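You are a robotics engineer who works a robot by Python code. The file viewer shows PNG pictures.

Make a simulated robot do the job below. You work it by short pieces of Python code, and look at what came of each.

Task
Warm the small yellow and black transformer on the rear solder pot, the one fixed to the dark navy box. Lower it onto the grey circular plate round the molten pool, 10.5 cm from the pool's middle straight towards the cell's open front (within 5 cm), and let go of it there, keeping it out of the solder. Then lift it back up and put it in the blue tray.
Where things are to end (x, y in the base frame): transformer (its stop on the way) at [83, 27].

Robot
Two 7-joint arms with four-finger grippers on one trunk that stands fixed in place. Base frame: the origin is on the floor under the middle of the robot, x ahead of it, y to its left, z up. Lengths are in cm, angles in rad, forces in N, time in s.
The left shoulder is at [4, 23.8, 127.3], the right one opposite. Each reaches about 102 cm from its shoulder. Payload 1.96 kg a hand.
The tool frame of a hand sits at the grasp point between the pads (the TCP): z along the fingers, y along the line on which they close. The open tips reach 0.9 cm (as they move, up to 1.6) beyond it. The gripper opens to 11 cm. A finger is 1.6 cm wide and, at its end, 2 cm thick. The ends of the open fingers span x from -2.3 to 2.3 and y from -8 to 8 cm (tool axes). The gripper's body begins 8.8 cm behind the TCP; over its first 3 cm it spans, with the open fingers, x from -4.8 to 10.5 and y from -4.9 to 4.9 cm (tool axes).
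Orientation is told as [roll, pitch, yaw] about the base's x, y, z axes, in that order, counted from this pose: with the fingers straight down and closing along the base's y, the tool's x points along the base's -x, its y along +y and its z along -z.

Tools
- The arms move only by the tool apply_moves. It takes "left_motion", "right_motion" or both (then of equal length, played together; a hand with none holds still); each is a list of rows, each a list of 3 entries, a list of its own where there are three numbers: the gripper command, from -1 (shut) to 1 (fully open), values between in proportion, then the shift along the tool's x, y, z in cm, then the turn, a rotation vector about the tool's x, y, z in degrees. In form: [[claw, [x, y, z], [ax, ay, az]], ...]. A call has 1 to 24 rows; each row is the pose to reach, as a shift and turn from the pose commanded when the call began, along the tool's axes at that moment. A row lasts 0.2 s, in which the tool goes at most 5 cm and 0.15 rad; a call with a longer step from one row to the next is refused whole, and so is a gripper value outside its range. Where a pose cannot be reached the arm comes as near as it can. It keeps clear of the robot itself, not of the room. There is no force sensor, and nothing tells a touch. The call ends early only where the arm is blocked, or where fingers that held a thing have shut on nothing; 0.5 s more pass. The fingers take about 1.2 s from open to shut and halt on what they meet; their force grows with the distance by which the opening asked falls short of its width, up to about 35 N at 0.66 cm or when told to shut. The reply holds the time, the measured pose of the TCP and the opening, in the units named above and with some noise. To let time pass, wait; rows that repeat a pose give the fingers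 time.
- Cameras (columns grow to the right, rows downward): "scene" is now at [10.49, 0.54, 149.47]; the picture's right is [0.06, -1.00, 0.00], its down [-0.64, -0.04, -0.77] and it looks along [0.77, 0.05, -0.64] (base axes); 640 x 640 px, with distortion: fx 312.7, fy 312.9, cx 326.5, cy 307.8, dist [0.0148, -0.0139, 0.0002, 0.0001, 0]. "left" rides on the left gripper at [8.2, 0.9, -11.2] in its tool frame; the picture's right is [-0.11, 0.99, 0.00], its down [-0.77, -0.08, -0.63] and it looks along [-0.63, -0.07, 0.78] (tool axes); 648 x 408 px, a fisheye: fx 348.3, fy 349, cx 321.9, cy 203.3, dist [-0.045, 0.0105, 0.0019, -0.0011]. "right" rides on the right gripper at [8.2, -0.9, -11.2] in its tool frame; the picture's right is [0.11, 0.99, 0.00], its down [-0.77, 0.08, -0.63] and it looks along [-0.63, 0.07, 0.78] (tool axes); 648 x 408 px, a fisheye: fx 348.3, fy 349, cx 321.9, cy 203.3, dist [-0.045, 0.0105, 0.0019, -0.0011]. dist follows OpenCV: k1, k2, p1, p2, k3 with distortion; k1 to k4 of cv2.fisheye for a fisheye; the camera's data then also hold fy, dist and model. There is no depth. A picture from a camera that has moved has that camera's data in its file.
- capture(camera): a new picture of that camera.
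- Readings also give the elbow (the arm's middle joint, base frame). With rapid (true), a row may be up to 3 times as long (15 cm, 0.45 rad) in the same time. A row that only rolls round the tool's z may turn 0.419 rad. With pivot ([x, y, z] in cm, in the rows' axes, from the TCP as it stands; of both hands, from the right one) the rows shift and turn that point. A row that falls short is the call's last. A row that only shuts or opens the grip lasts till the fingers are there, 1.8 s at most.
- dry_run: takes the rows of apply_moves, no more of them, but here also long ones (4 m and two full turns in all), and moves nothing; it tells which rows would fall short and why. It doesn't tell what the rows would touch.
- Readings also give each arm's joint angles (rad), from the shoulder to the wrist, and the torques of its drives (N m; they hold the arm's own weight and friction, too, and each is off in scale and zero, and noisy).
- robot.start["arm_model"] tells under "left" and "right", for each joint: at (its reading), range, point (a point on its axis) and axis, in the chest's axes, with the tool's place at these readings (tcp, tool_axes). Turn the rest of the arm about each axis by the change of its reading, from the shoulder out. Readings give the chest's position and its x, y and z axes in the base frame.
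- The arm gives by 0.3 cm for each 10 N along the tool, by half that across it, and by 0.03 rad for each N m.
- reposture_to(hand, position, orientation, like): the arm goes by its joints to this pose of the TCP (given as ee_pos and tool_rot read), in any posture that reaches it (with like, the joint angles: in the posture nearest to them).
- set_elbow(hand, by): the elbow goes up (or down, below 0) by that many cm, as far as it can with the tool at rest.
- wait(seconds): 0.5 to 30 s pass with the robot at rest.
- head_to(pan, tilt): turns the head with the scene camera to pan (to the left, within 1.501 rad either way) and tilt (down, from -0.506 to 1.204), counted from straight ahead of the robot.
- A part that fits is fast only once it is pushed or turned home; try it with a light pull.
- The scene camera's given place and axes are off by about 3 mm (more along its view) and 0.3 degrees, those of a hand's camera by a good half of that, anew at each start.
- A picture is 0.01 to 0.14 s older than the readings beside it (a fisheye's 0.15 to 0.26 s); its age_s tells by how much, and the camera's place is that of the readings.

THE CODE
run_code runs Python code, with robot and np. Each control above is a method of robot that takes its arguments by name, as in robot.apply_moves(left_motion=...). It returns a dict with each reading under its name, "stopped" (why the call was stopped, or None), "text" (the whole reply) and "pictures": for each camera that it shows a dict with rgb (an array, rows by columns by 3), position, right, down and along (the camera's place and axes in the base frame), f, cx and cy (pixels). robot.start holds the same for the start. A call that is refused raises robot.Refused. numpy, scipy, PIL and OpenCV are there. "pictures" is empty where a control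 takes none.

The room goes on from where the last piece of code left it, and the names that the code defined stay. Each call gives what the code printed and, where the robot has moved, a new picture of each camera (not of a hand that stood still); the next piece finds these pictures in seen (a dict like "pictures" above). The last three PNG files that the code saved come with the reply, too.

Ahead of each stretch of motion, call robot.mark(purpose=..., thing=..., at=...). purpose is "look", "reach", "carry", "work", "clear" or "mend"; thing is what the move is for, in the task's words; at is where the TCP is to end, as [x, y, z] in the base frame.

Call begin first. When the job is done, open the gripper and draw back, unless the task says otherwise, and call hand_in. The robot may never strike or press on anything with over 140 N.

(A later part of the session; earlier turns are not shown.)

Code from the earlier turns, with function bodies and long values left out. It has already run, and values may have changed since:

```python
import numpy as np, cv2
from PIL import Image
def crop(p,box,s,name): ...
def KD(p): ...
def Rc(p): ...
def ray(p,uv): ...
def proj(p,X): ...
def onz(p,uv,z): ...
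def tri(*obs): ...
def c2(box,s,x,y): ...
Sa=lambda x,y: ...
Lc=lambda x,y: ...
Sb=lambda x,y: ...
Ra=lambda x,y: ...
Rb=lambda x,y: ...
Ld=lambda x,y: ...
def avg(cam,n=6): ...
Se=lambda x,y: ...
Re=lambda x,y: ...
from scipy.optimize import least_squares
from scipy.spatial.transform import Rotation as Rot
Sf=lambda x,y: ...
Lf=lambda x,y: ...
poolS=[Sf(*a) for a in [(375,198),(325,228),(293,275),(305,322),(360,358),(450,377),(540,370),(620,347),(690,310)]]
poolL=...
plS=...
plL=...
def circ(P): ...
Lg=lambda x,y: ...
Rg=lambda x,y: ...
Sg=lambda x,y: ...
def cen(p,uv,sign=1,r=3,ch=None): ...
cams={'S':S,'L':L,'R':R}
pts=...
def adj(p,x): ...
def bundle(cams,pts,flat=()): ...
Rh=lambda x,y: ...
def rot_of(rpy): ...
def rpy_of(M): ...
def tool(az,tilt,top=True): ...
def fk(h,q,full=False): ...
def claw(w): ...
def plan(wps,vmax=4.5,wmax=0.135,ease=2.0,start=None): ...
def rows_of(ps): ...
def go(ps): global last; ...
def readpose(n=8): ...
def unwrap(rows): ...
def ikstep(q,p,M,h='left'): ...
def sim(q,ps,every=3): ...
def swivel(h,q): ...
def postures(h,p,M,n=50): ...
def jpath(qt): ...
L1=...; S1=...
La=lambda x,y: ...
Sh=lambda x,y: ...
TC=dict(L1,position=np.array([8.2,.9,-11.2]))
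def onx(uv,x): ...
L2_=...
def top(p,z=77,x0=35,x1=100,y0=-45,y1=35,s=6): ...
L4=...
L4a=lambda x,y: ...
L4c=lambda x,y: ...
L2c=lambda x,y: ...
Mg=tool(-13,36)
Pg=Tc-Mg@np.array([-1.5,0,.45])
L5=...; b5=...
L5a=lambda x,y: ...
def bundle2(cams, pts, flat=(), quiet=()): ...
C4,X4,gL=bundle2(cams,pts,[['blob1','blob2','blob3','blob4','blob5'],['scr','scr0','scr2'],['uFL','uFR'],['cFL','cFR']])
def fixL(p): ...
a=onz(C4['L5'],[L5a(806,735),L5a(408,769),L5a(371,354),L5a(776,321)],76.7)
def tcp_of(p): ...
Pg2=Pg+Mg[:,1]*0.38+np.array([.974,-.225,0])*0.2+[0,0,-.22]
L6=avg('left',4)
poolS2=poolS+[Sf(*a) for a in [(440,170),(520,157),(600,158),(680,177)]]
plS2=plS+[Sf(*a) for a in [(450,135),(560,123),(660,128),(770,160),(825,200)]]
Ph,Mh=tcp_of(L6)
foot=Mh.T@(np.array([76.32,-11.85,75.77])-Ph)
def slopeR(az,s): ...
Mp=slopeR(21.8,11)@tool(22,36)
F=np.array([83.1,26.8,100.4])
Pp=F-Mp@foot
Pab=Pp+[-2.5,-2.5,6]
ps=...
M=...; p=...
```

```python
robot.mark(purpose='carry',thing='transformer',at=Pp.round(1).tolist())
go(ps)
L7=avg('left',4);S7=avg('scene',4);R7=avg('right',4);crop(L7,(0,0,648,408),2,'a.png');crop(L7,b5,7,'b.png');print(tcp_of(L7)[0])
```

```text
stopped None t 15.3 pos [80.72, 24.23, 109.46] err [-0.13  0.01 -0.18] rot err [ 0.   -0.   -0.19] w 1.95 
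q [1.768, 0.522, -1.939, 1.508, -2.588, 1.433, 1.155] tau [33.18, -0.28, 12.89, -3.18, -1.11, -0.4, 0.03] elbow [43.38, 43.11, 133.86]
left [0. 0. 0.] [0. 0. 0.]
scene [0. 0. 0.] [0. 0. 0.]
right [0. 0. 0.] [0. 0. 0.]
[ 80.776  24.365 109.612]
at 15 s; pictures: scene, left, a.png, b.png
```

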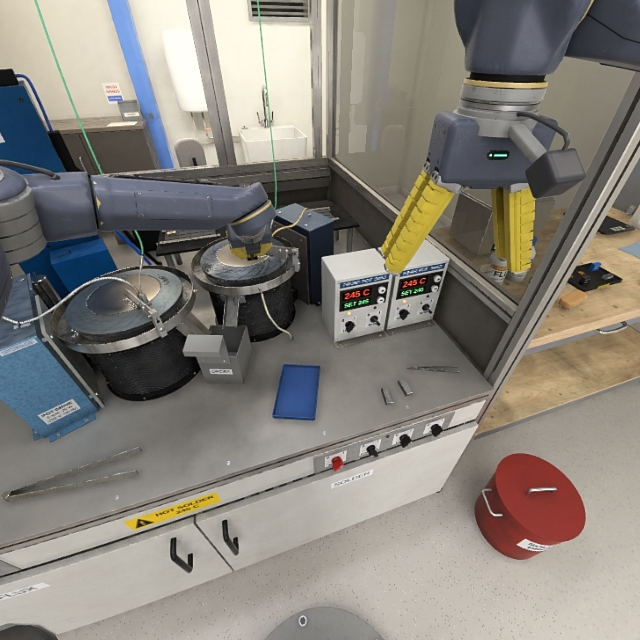

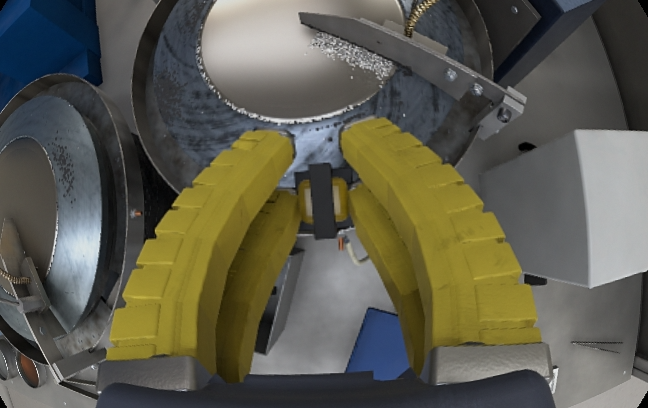

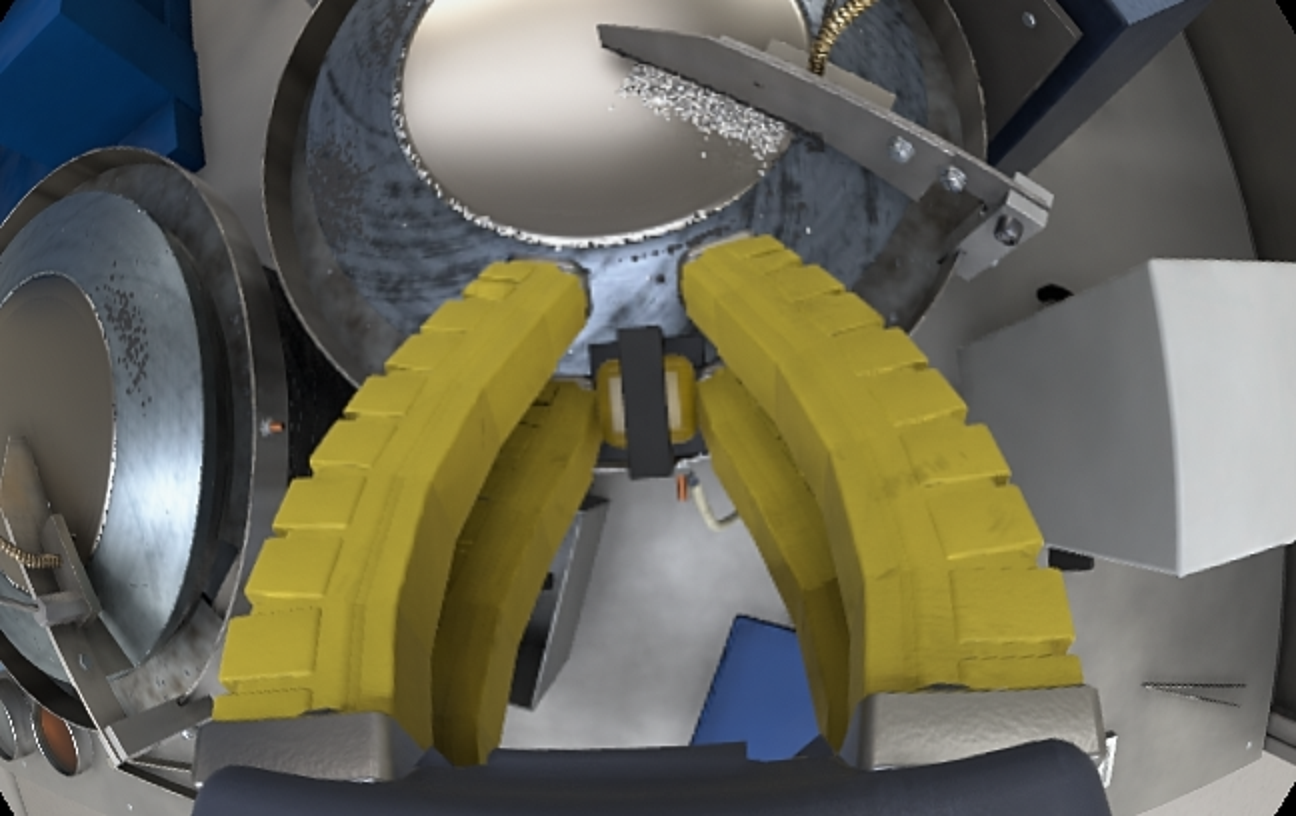

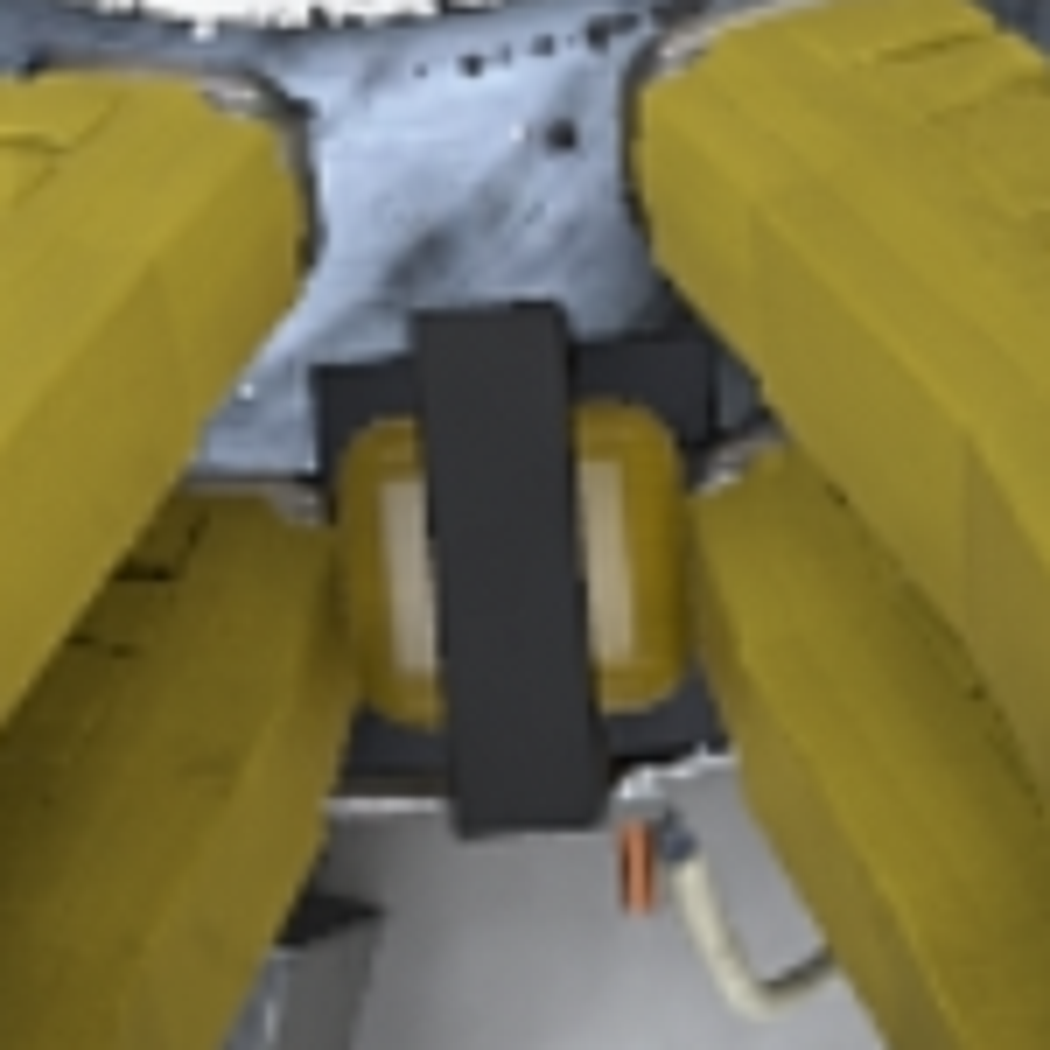

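```python
cams['L7']=L7
pts['ss1']['L7']=L2c(901,150);pts['ss2']['L7']=L2c(953,180);pts['nscr3']['L7']=L2c(1029,19);pts['topLB']['L7']=L2c(1149,259);pts['red']['L7']=L5a(637,865)
pts.pop('k1',None)
C5,X5,gL=bundle2(cams,pts,[['blob1','blob2','blob3','blob4','blob5'],['scr','scr0','scr2'],['uFL','uFR'],['cFL','cFR']],quiet=[n for n in pts if n not in ['ss1','ss2','nscr3','topLB','red','blob1','scr','uFL','cFL','fc1']])
pool7=[L2c(*a) for a in [(428,8),(405,55),(397,105),(408,152),(440,197),(490,226),(545,240),(600,243),(660,231),(720,207),(762,175)]]
pl7=[L2c(*a) for a in [(355,10),(325,65),(308,125),(306,185),(322,245),(355,297),(395,332)]]+[L5a(260,476)]
def fitc(obs,c0):
    def res(x):
        r=[]
        th=np.linspace(0,2*np.pi,2000)
        for c,uv in obs:
            u=proj(C5[c],np.c_[x[0]+x[3]*np.cos(th),x[1]+x[3]*np.sin(th),np.full(len(th),x[2])])
            for a in np.array(uv):
                j=np.argmin(((u[:-1]-a)**2).sum(1));t=u[j+1]-u[j];t/=np.linalg.norm(t);d=a-u[j];r.append((t[0]*d[1]-t[1]*d[0])/(1. if c=='L7' else .3))
        return np.array(r)
    o=least_squares(res,c0,diff_step=1e-4);return o.x,o.fun.std()
cp=fitc([('S',poolS2),('L',poolL),('L7',pool7)],[92.8,30.5,101,8.2]);ce=fitc([('S',plS2),('L',plL),('L7',pl7)],[92.8,30.5,100,13.2]);print(cp,ce)
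print('slope',np.degrees(np.arctan((cp[0][2]-ce[0][2])/(ce[0][3]-cp[0][3]))))
def draw(p,box,s,sets,name):
    im=np.array(Image.fromarray(p['rgb']).crop(box).resize(((box[2]-box[0])*s,(box[3]-box[1])*s),Image.BICUBIC))
    for X in sets:
        for u in proj(p,X): cv2.circle(im,(int((u[0]+.5-box[0])*s),int((u[1]+.5-box[1])*s)),2,(255,0,0),-1)
    Image.fromarray(im).save(name)
th=np.linspace(0,2*np.pi,60);ring=lambda x:np.c_[x[0]+x[3]*np.cos(th),x[1]+x[3]*np.sin(th),np.full(len(th),x[2])]
sets=[ring(cp[0]),ring(ce[0]),np.array([[83,27,100.4]])]
draw(C5['L7'],(120,0,540,260),3,sets,'a.png');draw(dict(C5['S'],rgb=S1['rgb']),(180,220,310,320),8,sets,'b.png');crop(S7,(225,230,285,290),16,'c.png')
```

```text
L [ 0.08   0.055 -0.097] [-0.074  0.262  0.104]
R [0.018 0.108 0.01 ] [-0.107 -0.057  0.121]
S [0.178 0.168 0.036] [-0.016  0.123 -0.078]
blob1 [ 58.61 -18.21  75.74] [0.14 0.12 0.21] [0.5, 0.3]
topLB [ 92.41   6.88 100.61] [0.18 0.11 0.19] [0.3, 0.6, 0.5, 0.1]
nscr3 [100.82  14.1  101.69] [0.27 0.12 0.24] [0.5, 0.5, 0.7, 0.2]
red [78.39 22.88 98.08] [0.12 0.09 0.24] [0.6, 0.4, 0.0]
ss1 [ 90.94  19.03 103.3 ] [0.19 0.1  0.22] [0.1, 0.1, 0.0]
ss2 [ 90.47  17.11 103.42] [0.19 0.1  0.23] [0.4, 0.1, 0.1]
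scr [ 84.85 -12.9   76.23] [0.12 0.09 0.19] [0.0, 0.2, 0.3, 0.4, 0.1, 0.6]
fc1 [ 84.74 -14.84  75.78] [0.12 0.09 0.2 ] [0.4, 0.2, 0.2]
uFL [ 77.94 -10.82  76.64] [0.1  0.1  0.27] [0.3, 0.1]
cFL [ 77.89 -11.75  78.7 ] [0.1  0.09 0.26] [0.3, 0.2]
(array([ 93.339,  30.709, 100.758,   8.27 ]), np.float64(0.8694824534266425)) (array([93.455, 30.854, 99.525, 13.273]), np.float64(1.8113744646180394))
slope 13.835787171278689
at 15 s; pictures: a.png, b.png, c.png
```

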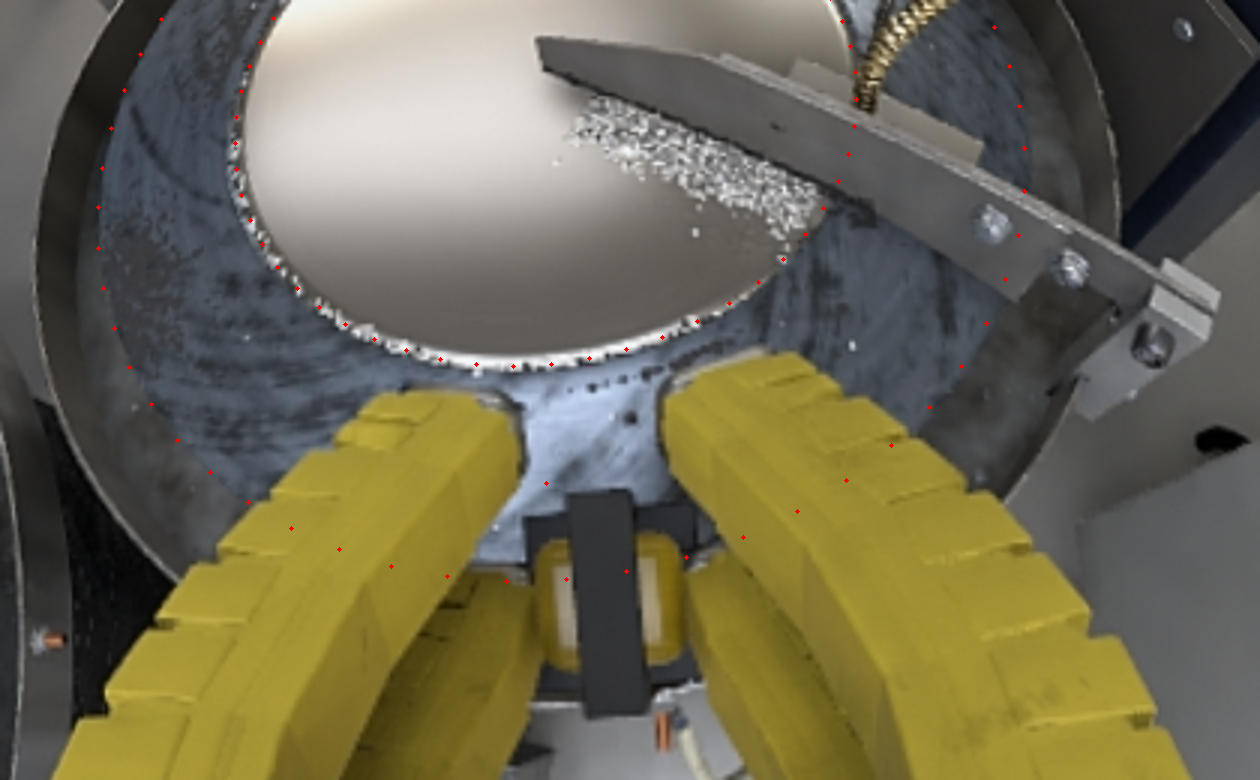

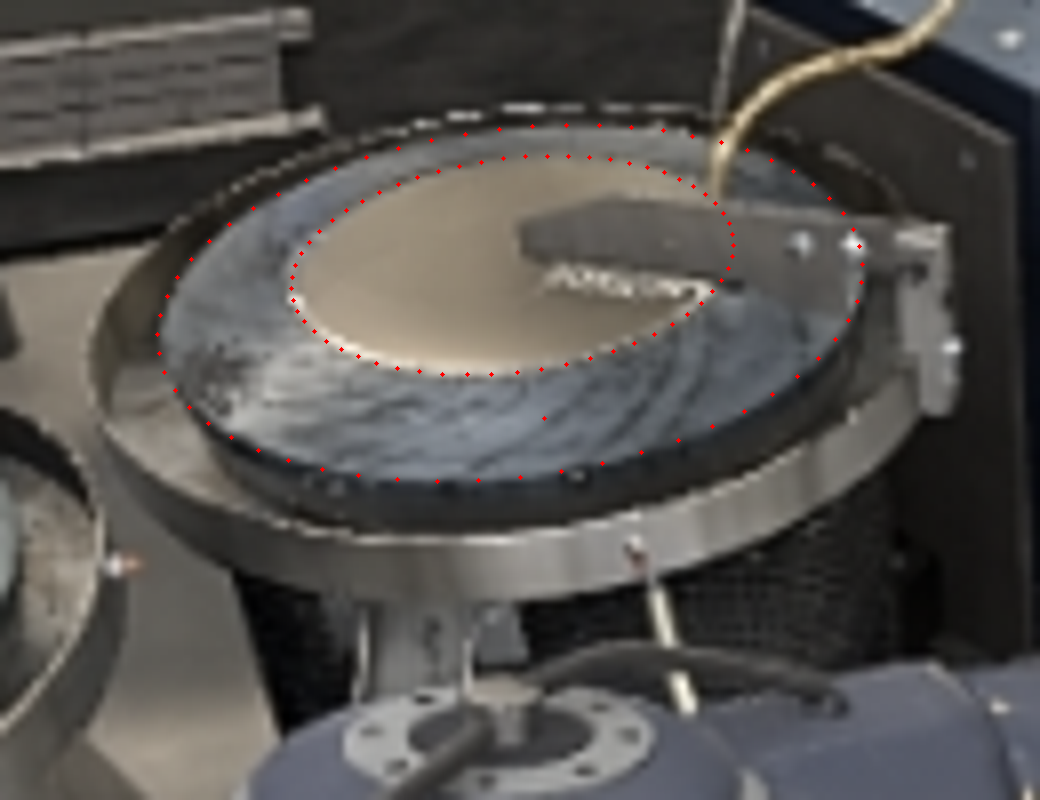

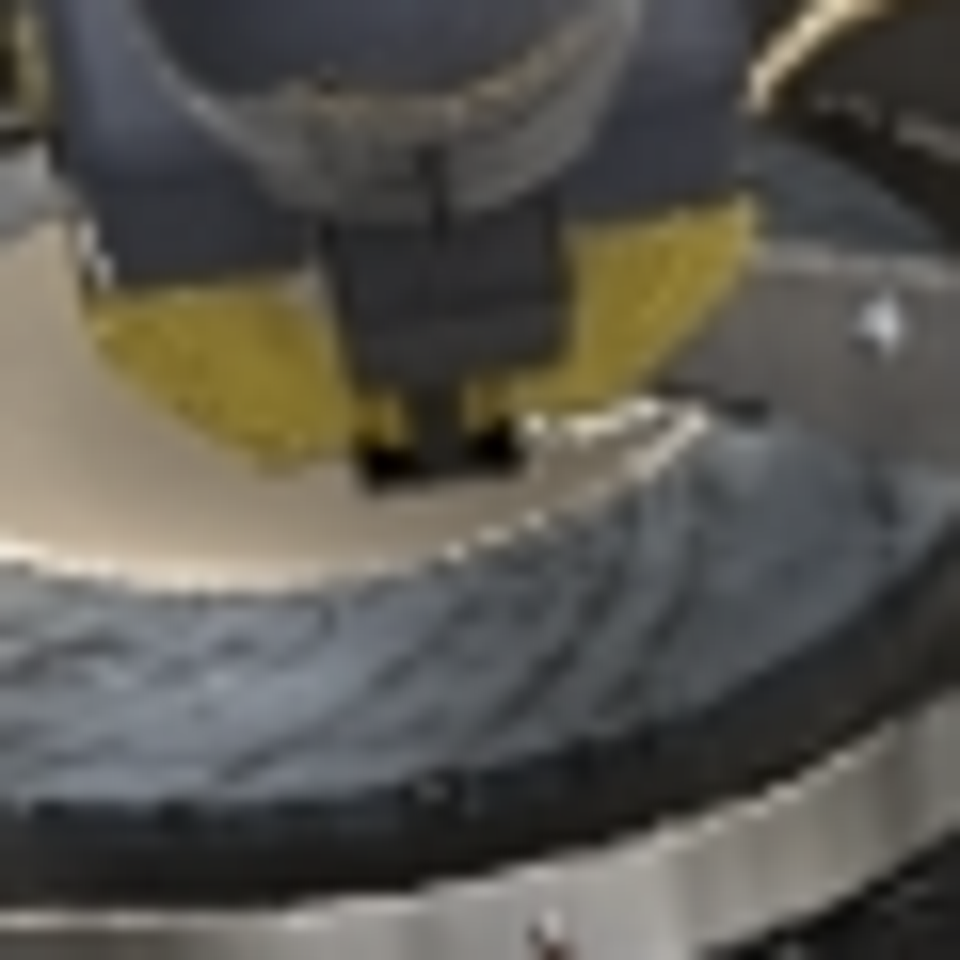

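```python
Mp=slopeR(21.8,12.5)@tool(22,36);F=np.array([83.5,26.8,100.22]);Pp=F-Mp@foot;print(Pp)
ps=plan([(Pp+[-.3,-.2,2.2],Mp,claw(1.4)),(Pp,Mp,claw(1.4))],vmax=1.8,wmax=.05,ease=2.5)
d=robot.dry_run(left_motion=rows_of(ps))['text'];print(len(ps),d)
if 'every row' in d:
    robot.mark(purpose='carry',thing='transformer',at=Pp.round(1).tolist())
    go(ps)
    L8=avg('left',4);S8=avg('scene',4);crop(L8,(0,0,648,408),2,'a.png');crop(L8,b5,7,'b.png');crop(S8,(220,235,280,295),16,'c.png');print(tcp_of(L8)[0])
```

```text
[ 83.668  26.69  103.465]
7 every row is in reach
stopped None t 17.0 pos [83.5, 26.69, 103.6] err [-0.17  0.    0.13] rot err [-0.14  0.16 -0.03] w 1.95 
q [1.656, 0.515, -1.962, 1.414, -2.714, 1.311, 1.251] tau [30.19, -0.27, 10.97, -2.09, -0.78, -0.46, -0.01] elbow [43.89, 43.04, 129.26]
left [0. 0. 0.] [0. 0. 0.]
scene [0. 0. 0.] [0. 0. 0.]
[ 83.477  26.848 103.487]
at 17 s; pictures: scene, left, a.png, b.png, c.png
```

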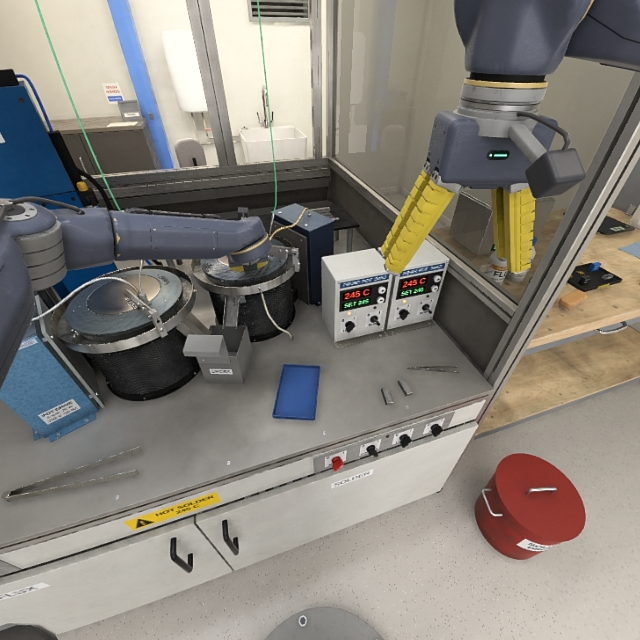

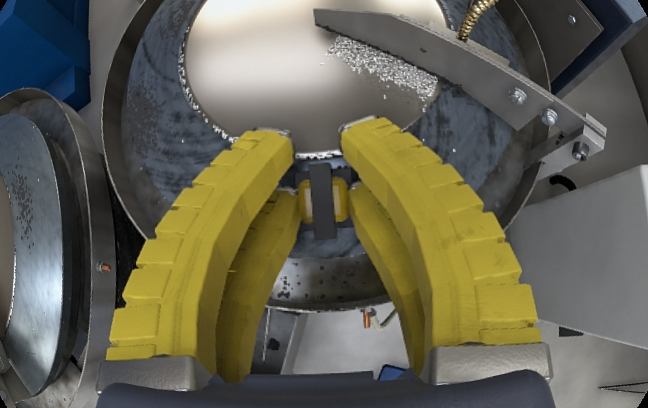

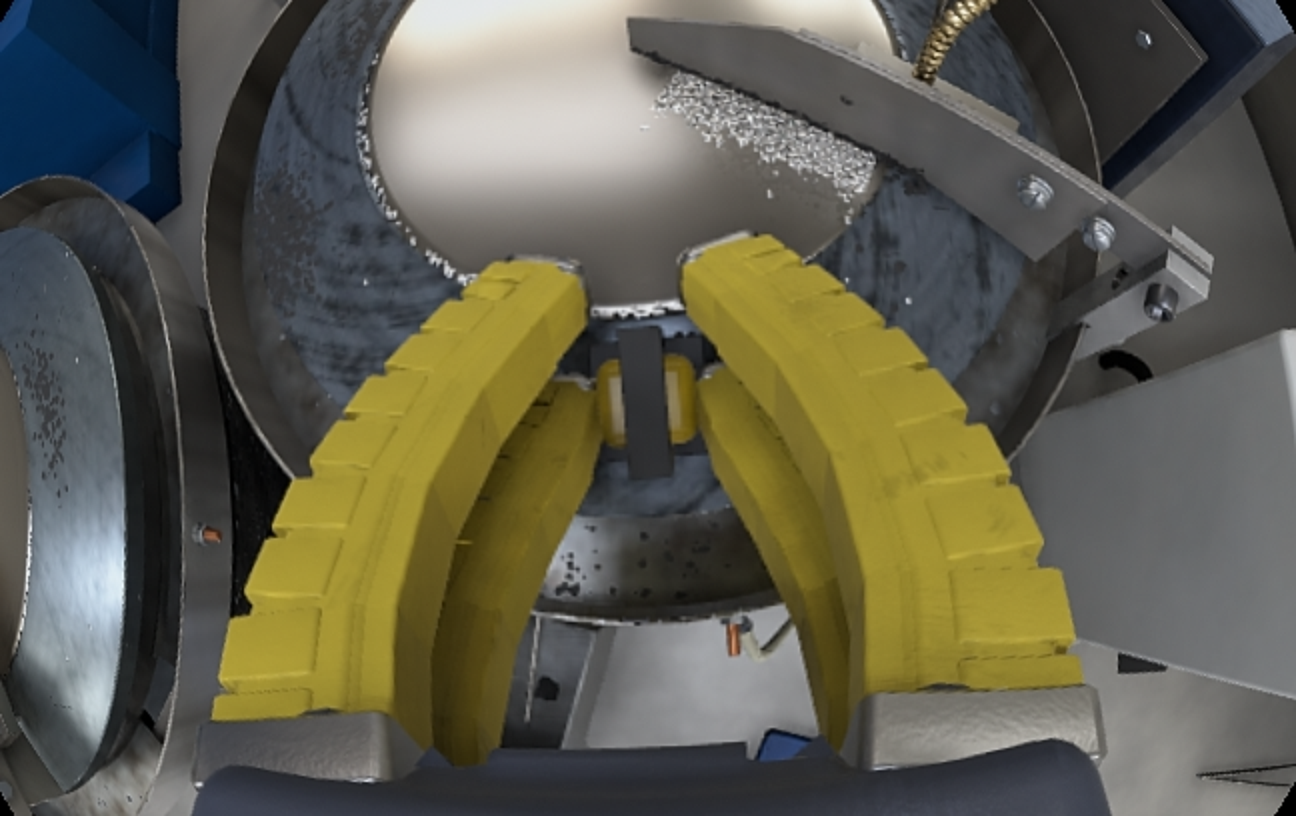

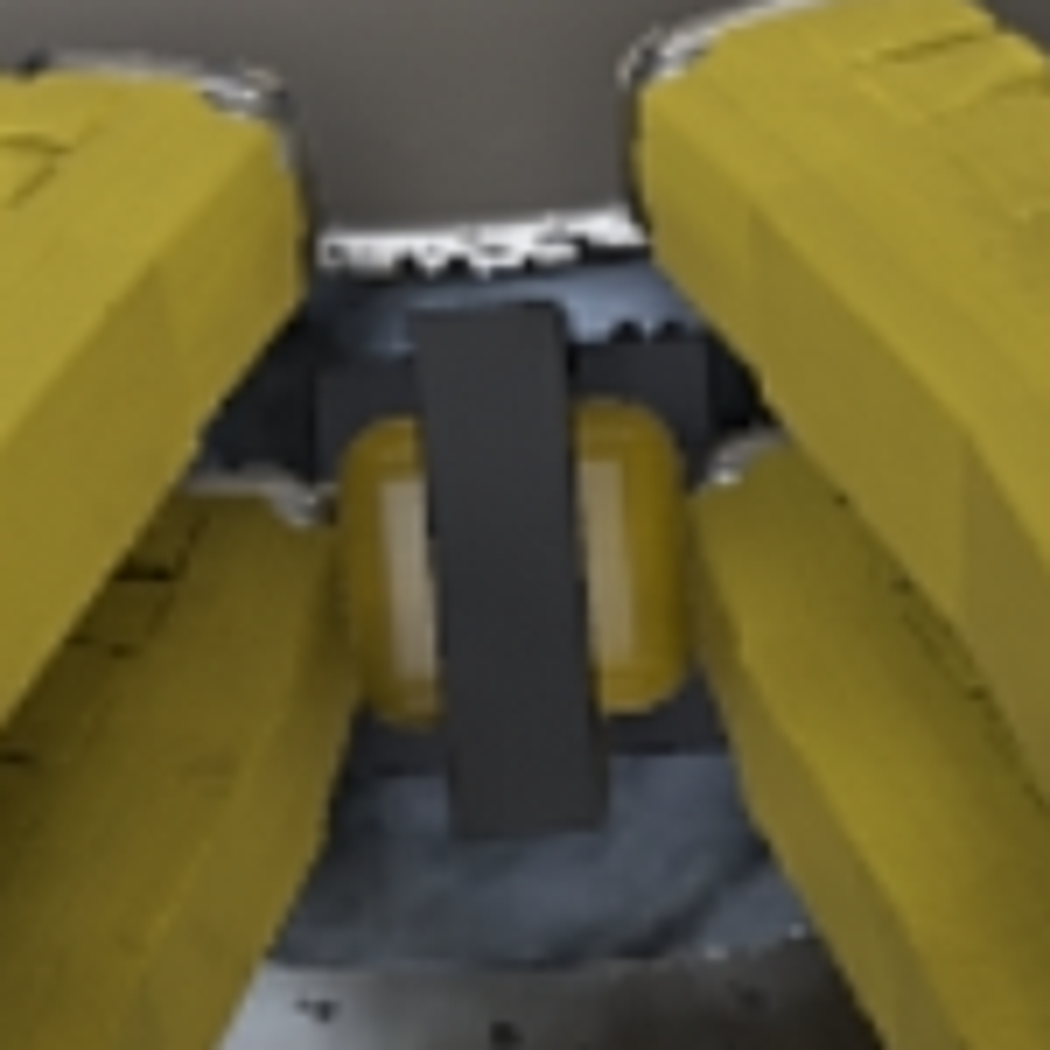

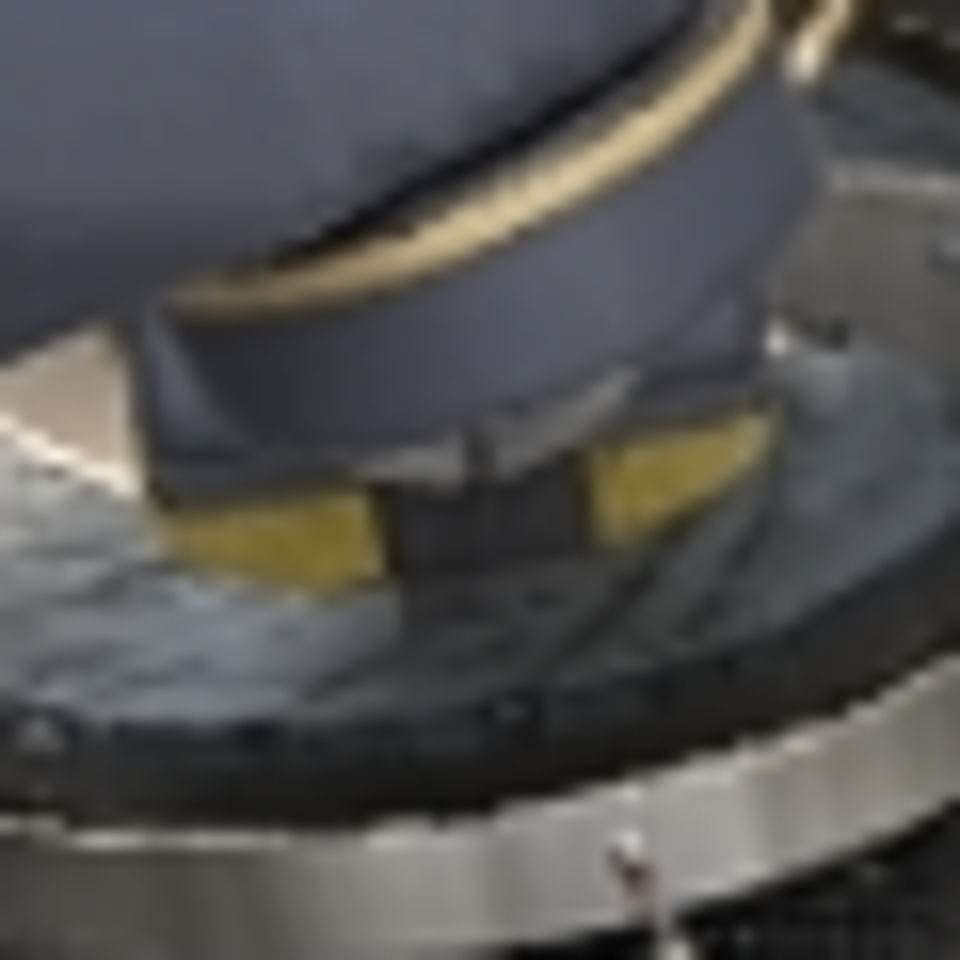

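```python
cams['L8']=L8
pts['ss1']['L8']=L2c(1034,192);pts['ss2']['L8']=L2c(1098,235);pts['nscr3']['L8']=L2c(1144,39);pts['red']['L8']=L2c(734,640);pts['topLB']['L8']=L2c(1285,329)
L7d=lambda x,y:c2((120,0),3,x,y)
pts['sp1']=dict(L7=cen(L7,L7d(852,345),1,2),L8=cen(L8,L2c(908,300),1,2))
pts['sp2']=dict(L7=cen(L7,L7d(246,338),1,2),L8=cen(L8,L2c(365,283),1,2))
pts['sp3']=dict(L7=cen(L7,L7d(695,232),1,2),L8=cen(L8,L2c(770,193),1,2))
pts['tip']=dict(L7=L7d(536,38),L8=L2c(627,18))
pts['fred']=dict(L7=L2c(277,427),L8=L2c(211,536),S=Sf(135,564))
pts['dot']=dict(L7=L5a(470,66),L8=L5a(627,333))
pts['bead']=dict(L7=L5a(204,26),L8=L5a(322,266))
pts.pop('bead')
show=['ss1','red','blob1','scr','uFL','cFL','fc1','sp1','sp2','sp3','tip','fred','dot']
C5,X5,gL=bundle2(cams,pts,[['blob1','blob2','blob3','blob4','blob5'],['scr','scr0','scr2'],['uFL','uFR'],['cFL','cFR']],quiet=[n for n in pts if n not in show])
pool8=[L2c(*a) for a in [(400,15),(374,65),(363,125),(372,180),(402,232),(450,274),(610,313),(665,309),(840,232),(868,187)]]
pl8=[L2c(*a) for a in [(320,10),(280,75),(256,150),(250,225),(268,305),(315,380),(1020,300),(985,370)]]+[L5a(*a) for a in [(300,962),(500,968),(700,952),(790,935)]]
cp=fitc([('S',poolS2),('L',poolL),('L7',pool7),('L8',pool8)],[92.8,30.5,101,8.2]);ce=fitc([('S',plS2),('L',plL),('L7',pl7),('L8',pl8[-4:])],[92.8,30.5,100,13.2]);print(cp,ce)
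for n in ['sp1','sp2','sp3','dot']: print(n,np.linalg.norm(X5[n][:2]-cp[0][:2]).round(2),X5[n][2].round(2))
p,M=tcp_of(L8);f=p+M@foot;print(f,np.linalg.norm(f[:2]-cp[0][:2]))
```

```text
L [ 0.081  0.024 -0.062] [-0.05   0.282  0.034]
R [0.026 0.116 0.019] [-0.082 -0.059  0.051]
S [0.193 0.18  0.043] [-0.035  0.108 -0.146]
blob1 [ 58.62 -18.24  75.7 ] [0.14 0.11 0.2 ] [0.5, 0.3]
red [78.24 22.85 98.16] [0.11 0.08 0.2 ] [0.5, 0.6, 0.2, 0.1]
ss1 [ 90.85  19.04 103.18] [0.16 0.09 0.19] [0.3, 0.2, 0.4, 0.3]
scr [ 84.88 -12.9   76.17] [0.12 0.09 0.18] [0.0, 0.2, 0.2, 0.4, 0.1, 0.6]
fc1 [ 84.77 -14.85  75.72] [0.12 0.09 0.19] [0.4, 0.2, 0.2]
uFL [ 77.96 -10.83  76.58] [0.1  0.09 0.27] [0.3, 0.1]
cFL [ 77.91 -11.76  78.65] [0.1  0.09 0.26] [0.3, 0.2]
sp1 [ 88.1   21.15 100.23] [0.17 0.09 0.31] [0.5, 0.3]
sp2 [ 84.35  35.41 100.56] [0.17 0.37 0.61] [0.1, 0.1]
sp3 [ 89.73  25.46 100.51] [0.25 0.09 0.44] [0.0, 0.0]
tip [ 93.18  30.42 102.37] [0.32 0.18 0.4 ] [0.1, 0.1]
fred [75.38 39.14 99.06] [0.11 0.12 0.18] [0.1, 0.1, 0.2]
dot [ 85.12  26.54 101.12] [0.21 0.12 0.68] [0.5, 0.3]
(array([ 93.075,  30.694, 100.771,   8.182]), np.float64(1.6752439258293081)) (array([93.165, 30.752, 99.613, 13.221]), np.float64(1.827338658073503))
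sp1 10.76 100.23
sp2 9.91 100.56
sp3 6.21 100.51
dot 8.97 101.12
[ 83.302  26.95  100.242] 10.465463701942715
at 17 s; pictures: none, as the robot has not moved
```

```python
robot.mark(purpose='clear',thing='transformer',at=Pp.round(1).tolist())
go([(Pp,Mp,claw(4.4))])
L9=avg('left',3);crop(L9,b5,7,'a.png');print(tcp_of(L9)[0])
```

```text
stopped None t 18.0 pos [83.5, 26.65, 103.4] err [-0.17 -0.04 -0.07] rot err [-0.14  0.16 -0.03] w 4.55 
q [1.653, 0.515, -1.962, 1.414, -2.717, 1.309, 1.255] tau [34.17, -0.17, 12.49, -2.82, -0.98, -0.31, 0.06] elbow [44.04, 42.89, 129.33]
left [0. 0. 0.] [0. 0. 0.]
[ 83.495  26.771 103.46 ]
at 18 s; pictures: scene, left, a.png
```

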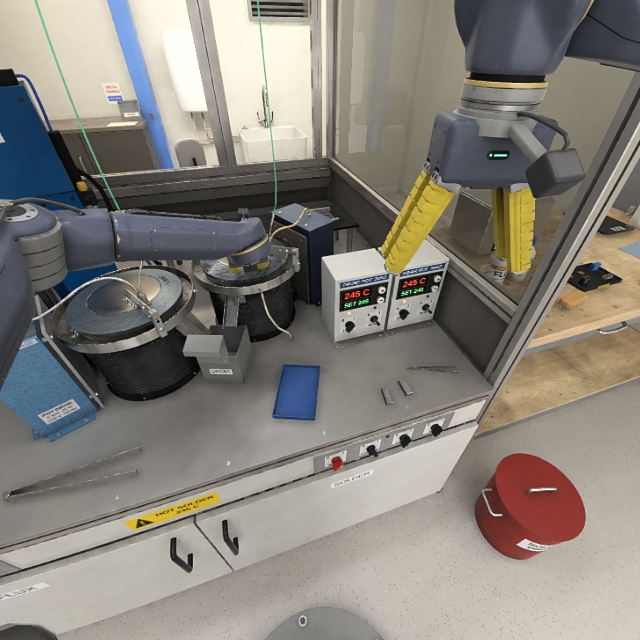

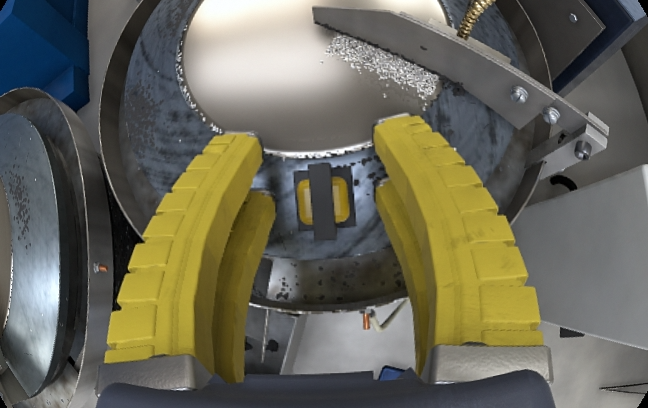

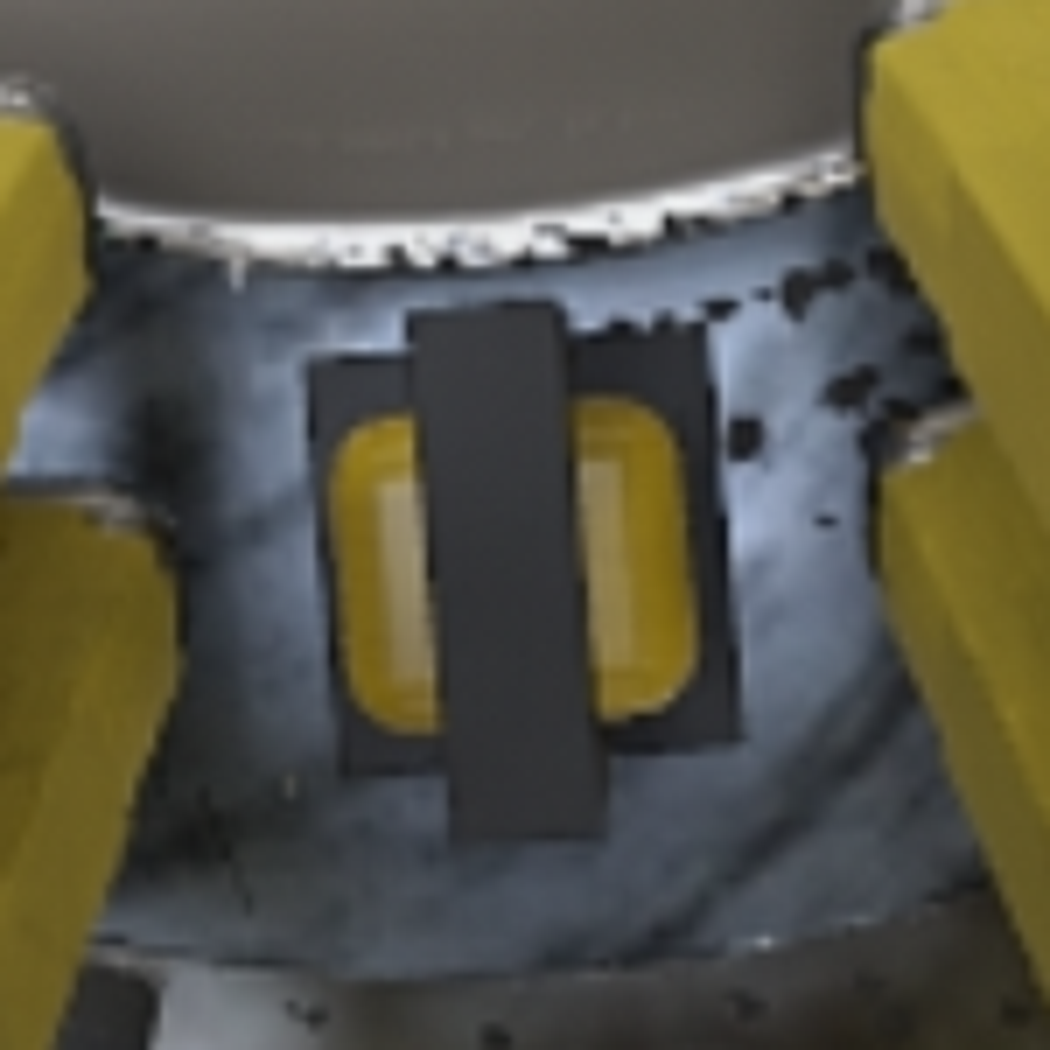

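```python
robot.mark(purpose='work',thing='transformer',at=Pp.round(1).tolist())
r=robot.wait(seconds=3)
L10=avg('left',3);S10=avg('scene',4);R10=avg('right',4);crop(L10,b5,7,'a.png')
cs=[]
for s,rr,l in [((283,364),Rb(540,808),Ld(859,404)),((320,366),Rb(183,738),Ld(637,411)),((315,420),Rb(349,168),Ld(609,86)),((273,417),Rb(738,277),Ld(854,82))]:
    t=tri((C5['S'],s),(C5['R'],rr),(C5['L'],l));print(t);cs.append(t[0])
print(np.mean(cs,0),tri((C5['L7'],L2c(736,615)),(C5['R'],Rb(540,808)),(C5['L'],Ld(859,404)),(C5['L8'],L2c(767,730))))
draw(dict(C5['S'],rgb=S10['rgb']),(250,345,345,440),9,[np.array(cs)],'b.png')
for az in [0,10,22]:
    Mt=tool(az,36);Pt=np.array([62,11.2,76.1])-Mt@foot
    ps=plan([(Pp+[-1.8,-.9,5],tool(22,45),claw(1.4)),([72,19,108.5],tool(20,37),claw(1.4)),([64,12.5,96],tool((az+15)/2,34),claw(1.4)),(Pt+[0,0,4],Mt,claw(1.4)),(Pt,Mt,claw(1.4))],vmax=4,ease=3.5)
    print(az,len(ps),robot.dry_run(left_motion=rows_of(ps))['text'])
```

```text
left [0. 0. 0.] [0. 0. 0.]
scene [0. 0. 0.] [0. 0. 0.]
right [0. 0. 0.] [0. 0. 0.]
(array([69.9 , 16.72, 76.95]), [array([ 0.1, -0.1]), array([-0. ,  0.3]), array([ 0. , -0.3])])
(array([69.89,  5.86, 76.99]), [array([-0.4, -0.3]), array([-0.4,  0.3]), array([-0.3, -0.6])])
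(array([53.24,  5.82, 76.04]), [array([-0.4, -0.8]), array([-0.6, -0.2]), array([ 0. , -0.7])])
(array([53.24, 16.67, 76.44]), [array([-0.6, -1.1]), array([-0.8, -0.4]), array([-0. , -0.8])])
[61.568 11.268 76.605] (array([70.13, 16.8 , 76.62]), [array([-0. ,  0.3]), array([-0.4,  0.4]), array([ 0.4, -0.2]), array([0.1, 0.1])])
0 16 left hand would fall short: row 15, 16 (row 15: joint 3, 5 at its end (1 is at the shoulder); short by 1.0 cm and 0.017 rad; another posture of the arm reaches the last pose)
10 16 every row is in reach
22 16 every row is in reach
at 21 s; pictures: scene, a.png, b.png
```

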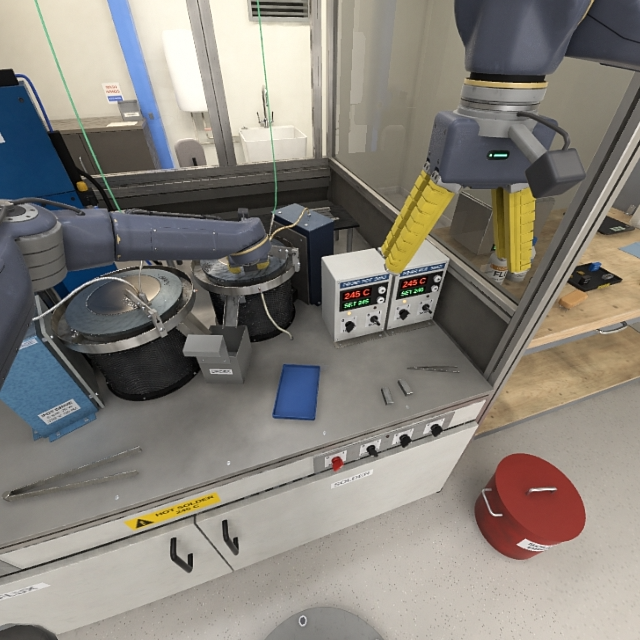

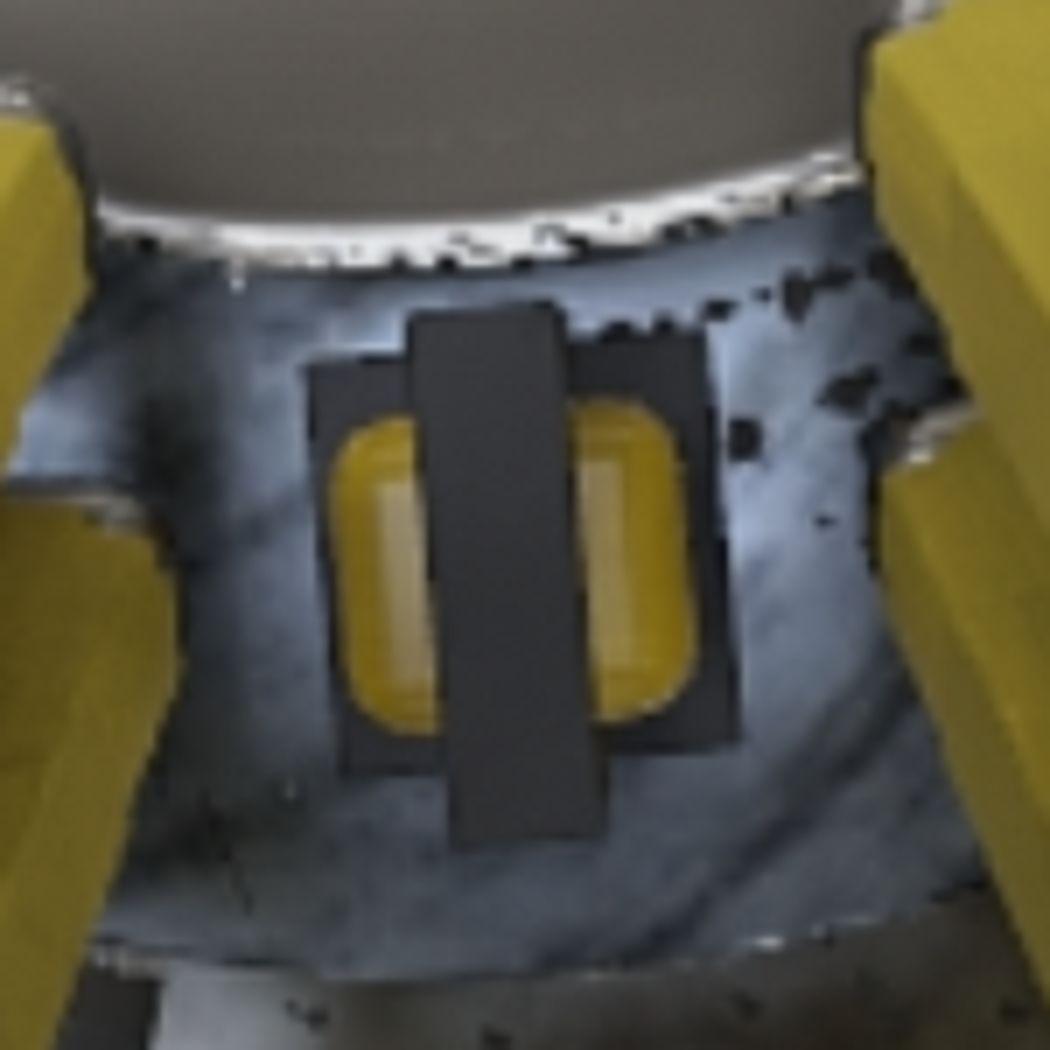

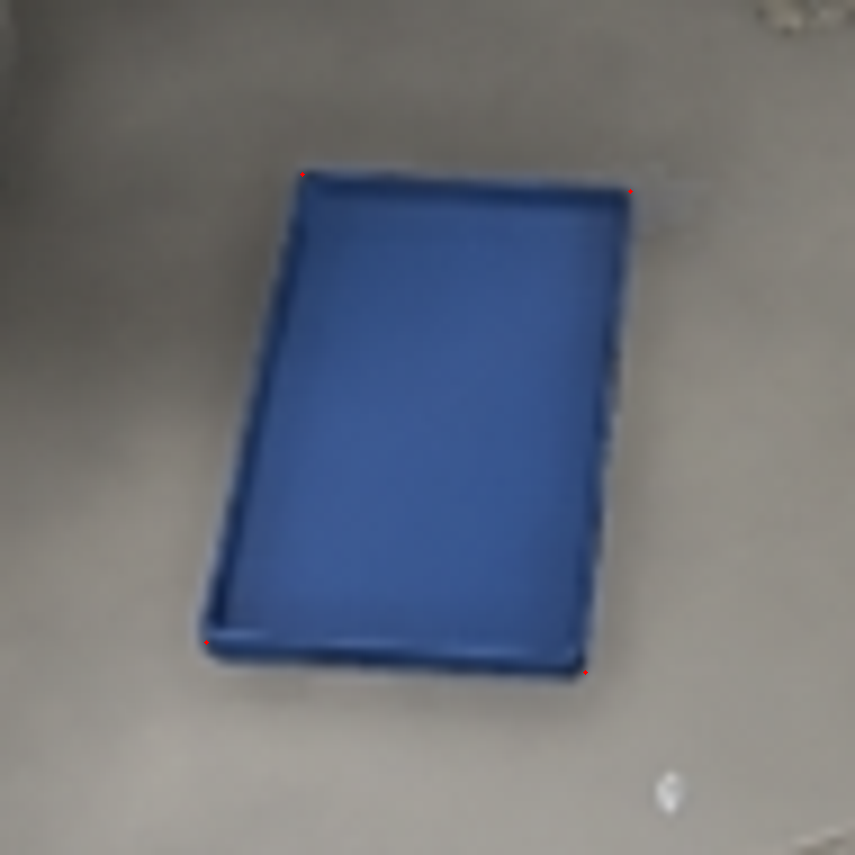

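```python
robot.mark(purpose='reach',thing='transformer',at=Pp.round(1).tolist())
r=go([(Pp,Mp,claw(1.4))])
L11=avg('left',2);crop(L11,b5,5,'a.png')
Mt=tool(15,36);Pt=np.array([61.9,11.3,75.98])-Mt@foot
if 1.75<r['left_gripper_width']<2.2:
    ps=plan([(Pp+[-1.8,-.9,5],tool(22,45),claw(1.4)),([72,19,108.5],tool(20,37),claw(1.4)),([64,12.5,96],tool(16,35),claw(1.4)),(Pt+[0,0,3.5],Mt,claw(1.4))],vmax=4,ease=3)
    d=robot.dry_run(left_motion=rows_of(ps+[(Pt,Mt,0)]))['text'];print(len(ps),d)
    for p,M,g in ps[:9]: f=p+M@foot;print(f.round(1),np.linalg.norm(f[:2]-cp[0][:2]).round(1))
    if 'every row' in d:
        robot.mark(purpose='carry',thing='transformer',at=Pt.round(1).tolist())
        go(ps)
        L12=avg('left',3);crop(L12,(0,0,648,408),2,'b.png');print(tcp_of(L12)[0])
```

```text
stopped None t 22.7 pos [83.44, 26.73, 103.51] err [-0.23  0.04  0.04] rot err [-0.14  0.16 -0.15] w 1.99 
q [1.655, 0.515, -1.96, 1.414, -2.714, 1.311, 1.25] tau [31.42, -0.67, 11.12, -2.63, -0.69, -0.44, 0.01] elbow [43.94, 43.1, 129.44]
left [0. 0. 0.] [0. 0. 0.]
15 every row is in reach
[ 83.3  26.7 101.2] 10.5
[ 82.7  26.5 103.5] 11.2
[ 80.3  25.1 105.3] 14.0
[ 76.9  22.9 105.3] 18.0
[ 73.6  20.6 105.3] 21.9
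[ 70.4  18.3 105.2] 25.9
[ 67.8  16.3 103.2] 29.1
[ 65.9  14.7 100.2] 31.6
[64.3 13.4 96.9] 33.6
stopped None t 26.2 pos [62.56, 11.45, 82.66] err [-0.17  0.1   0.04] rot err [0.06 0.33 0.09] w 1.91 
q [1.527, 0.293, -2.269, 1.785, -2.854, 1.395, 1.799] tau [29.76, -0.6, 10.09, -0.24, -0.61, 0.05, 0.01] elbow [47.1, 33.94, 123.33]
left [0. 0. 0.] [0. 0. 0.]
[62.598 11.499 82.761]
at 26 s; pictures: scene, left, a.png, b.png
```

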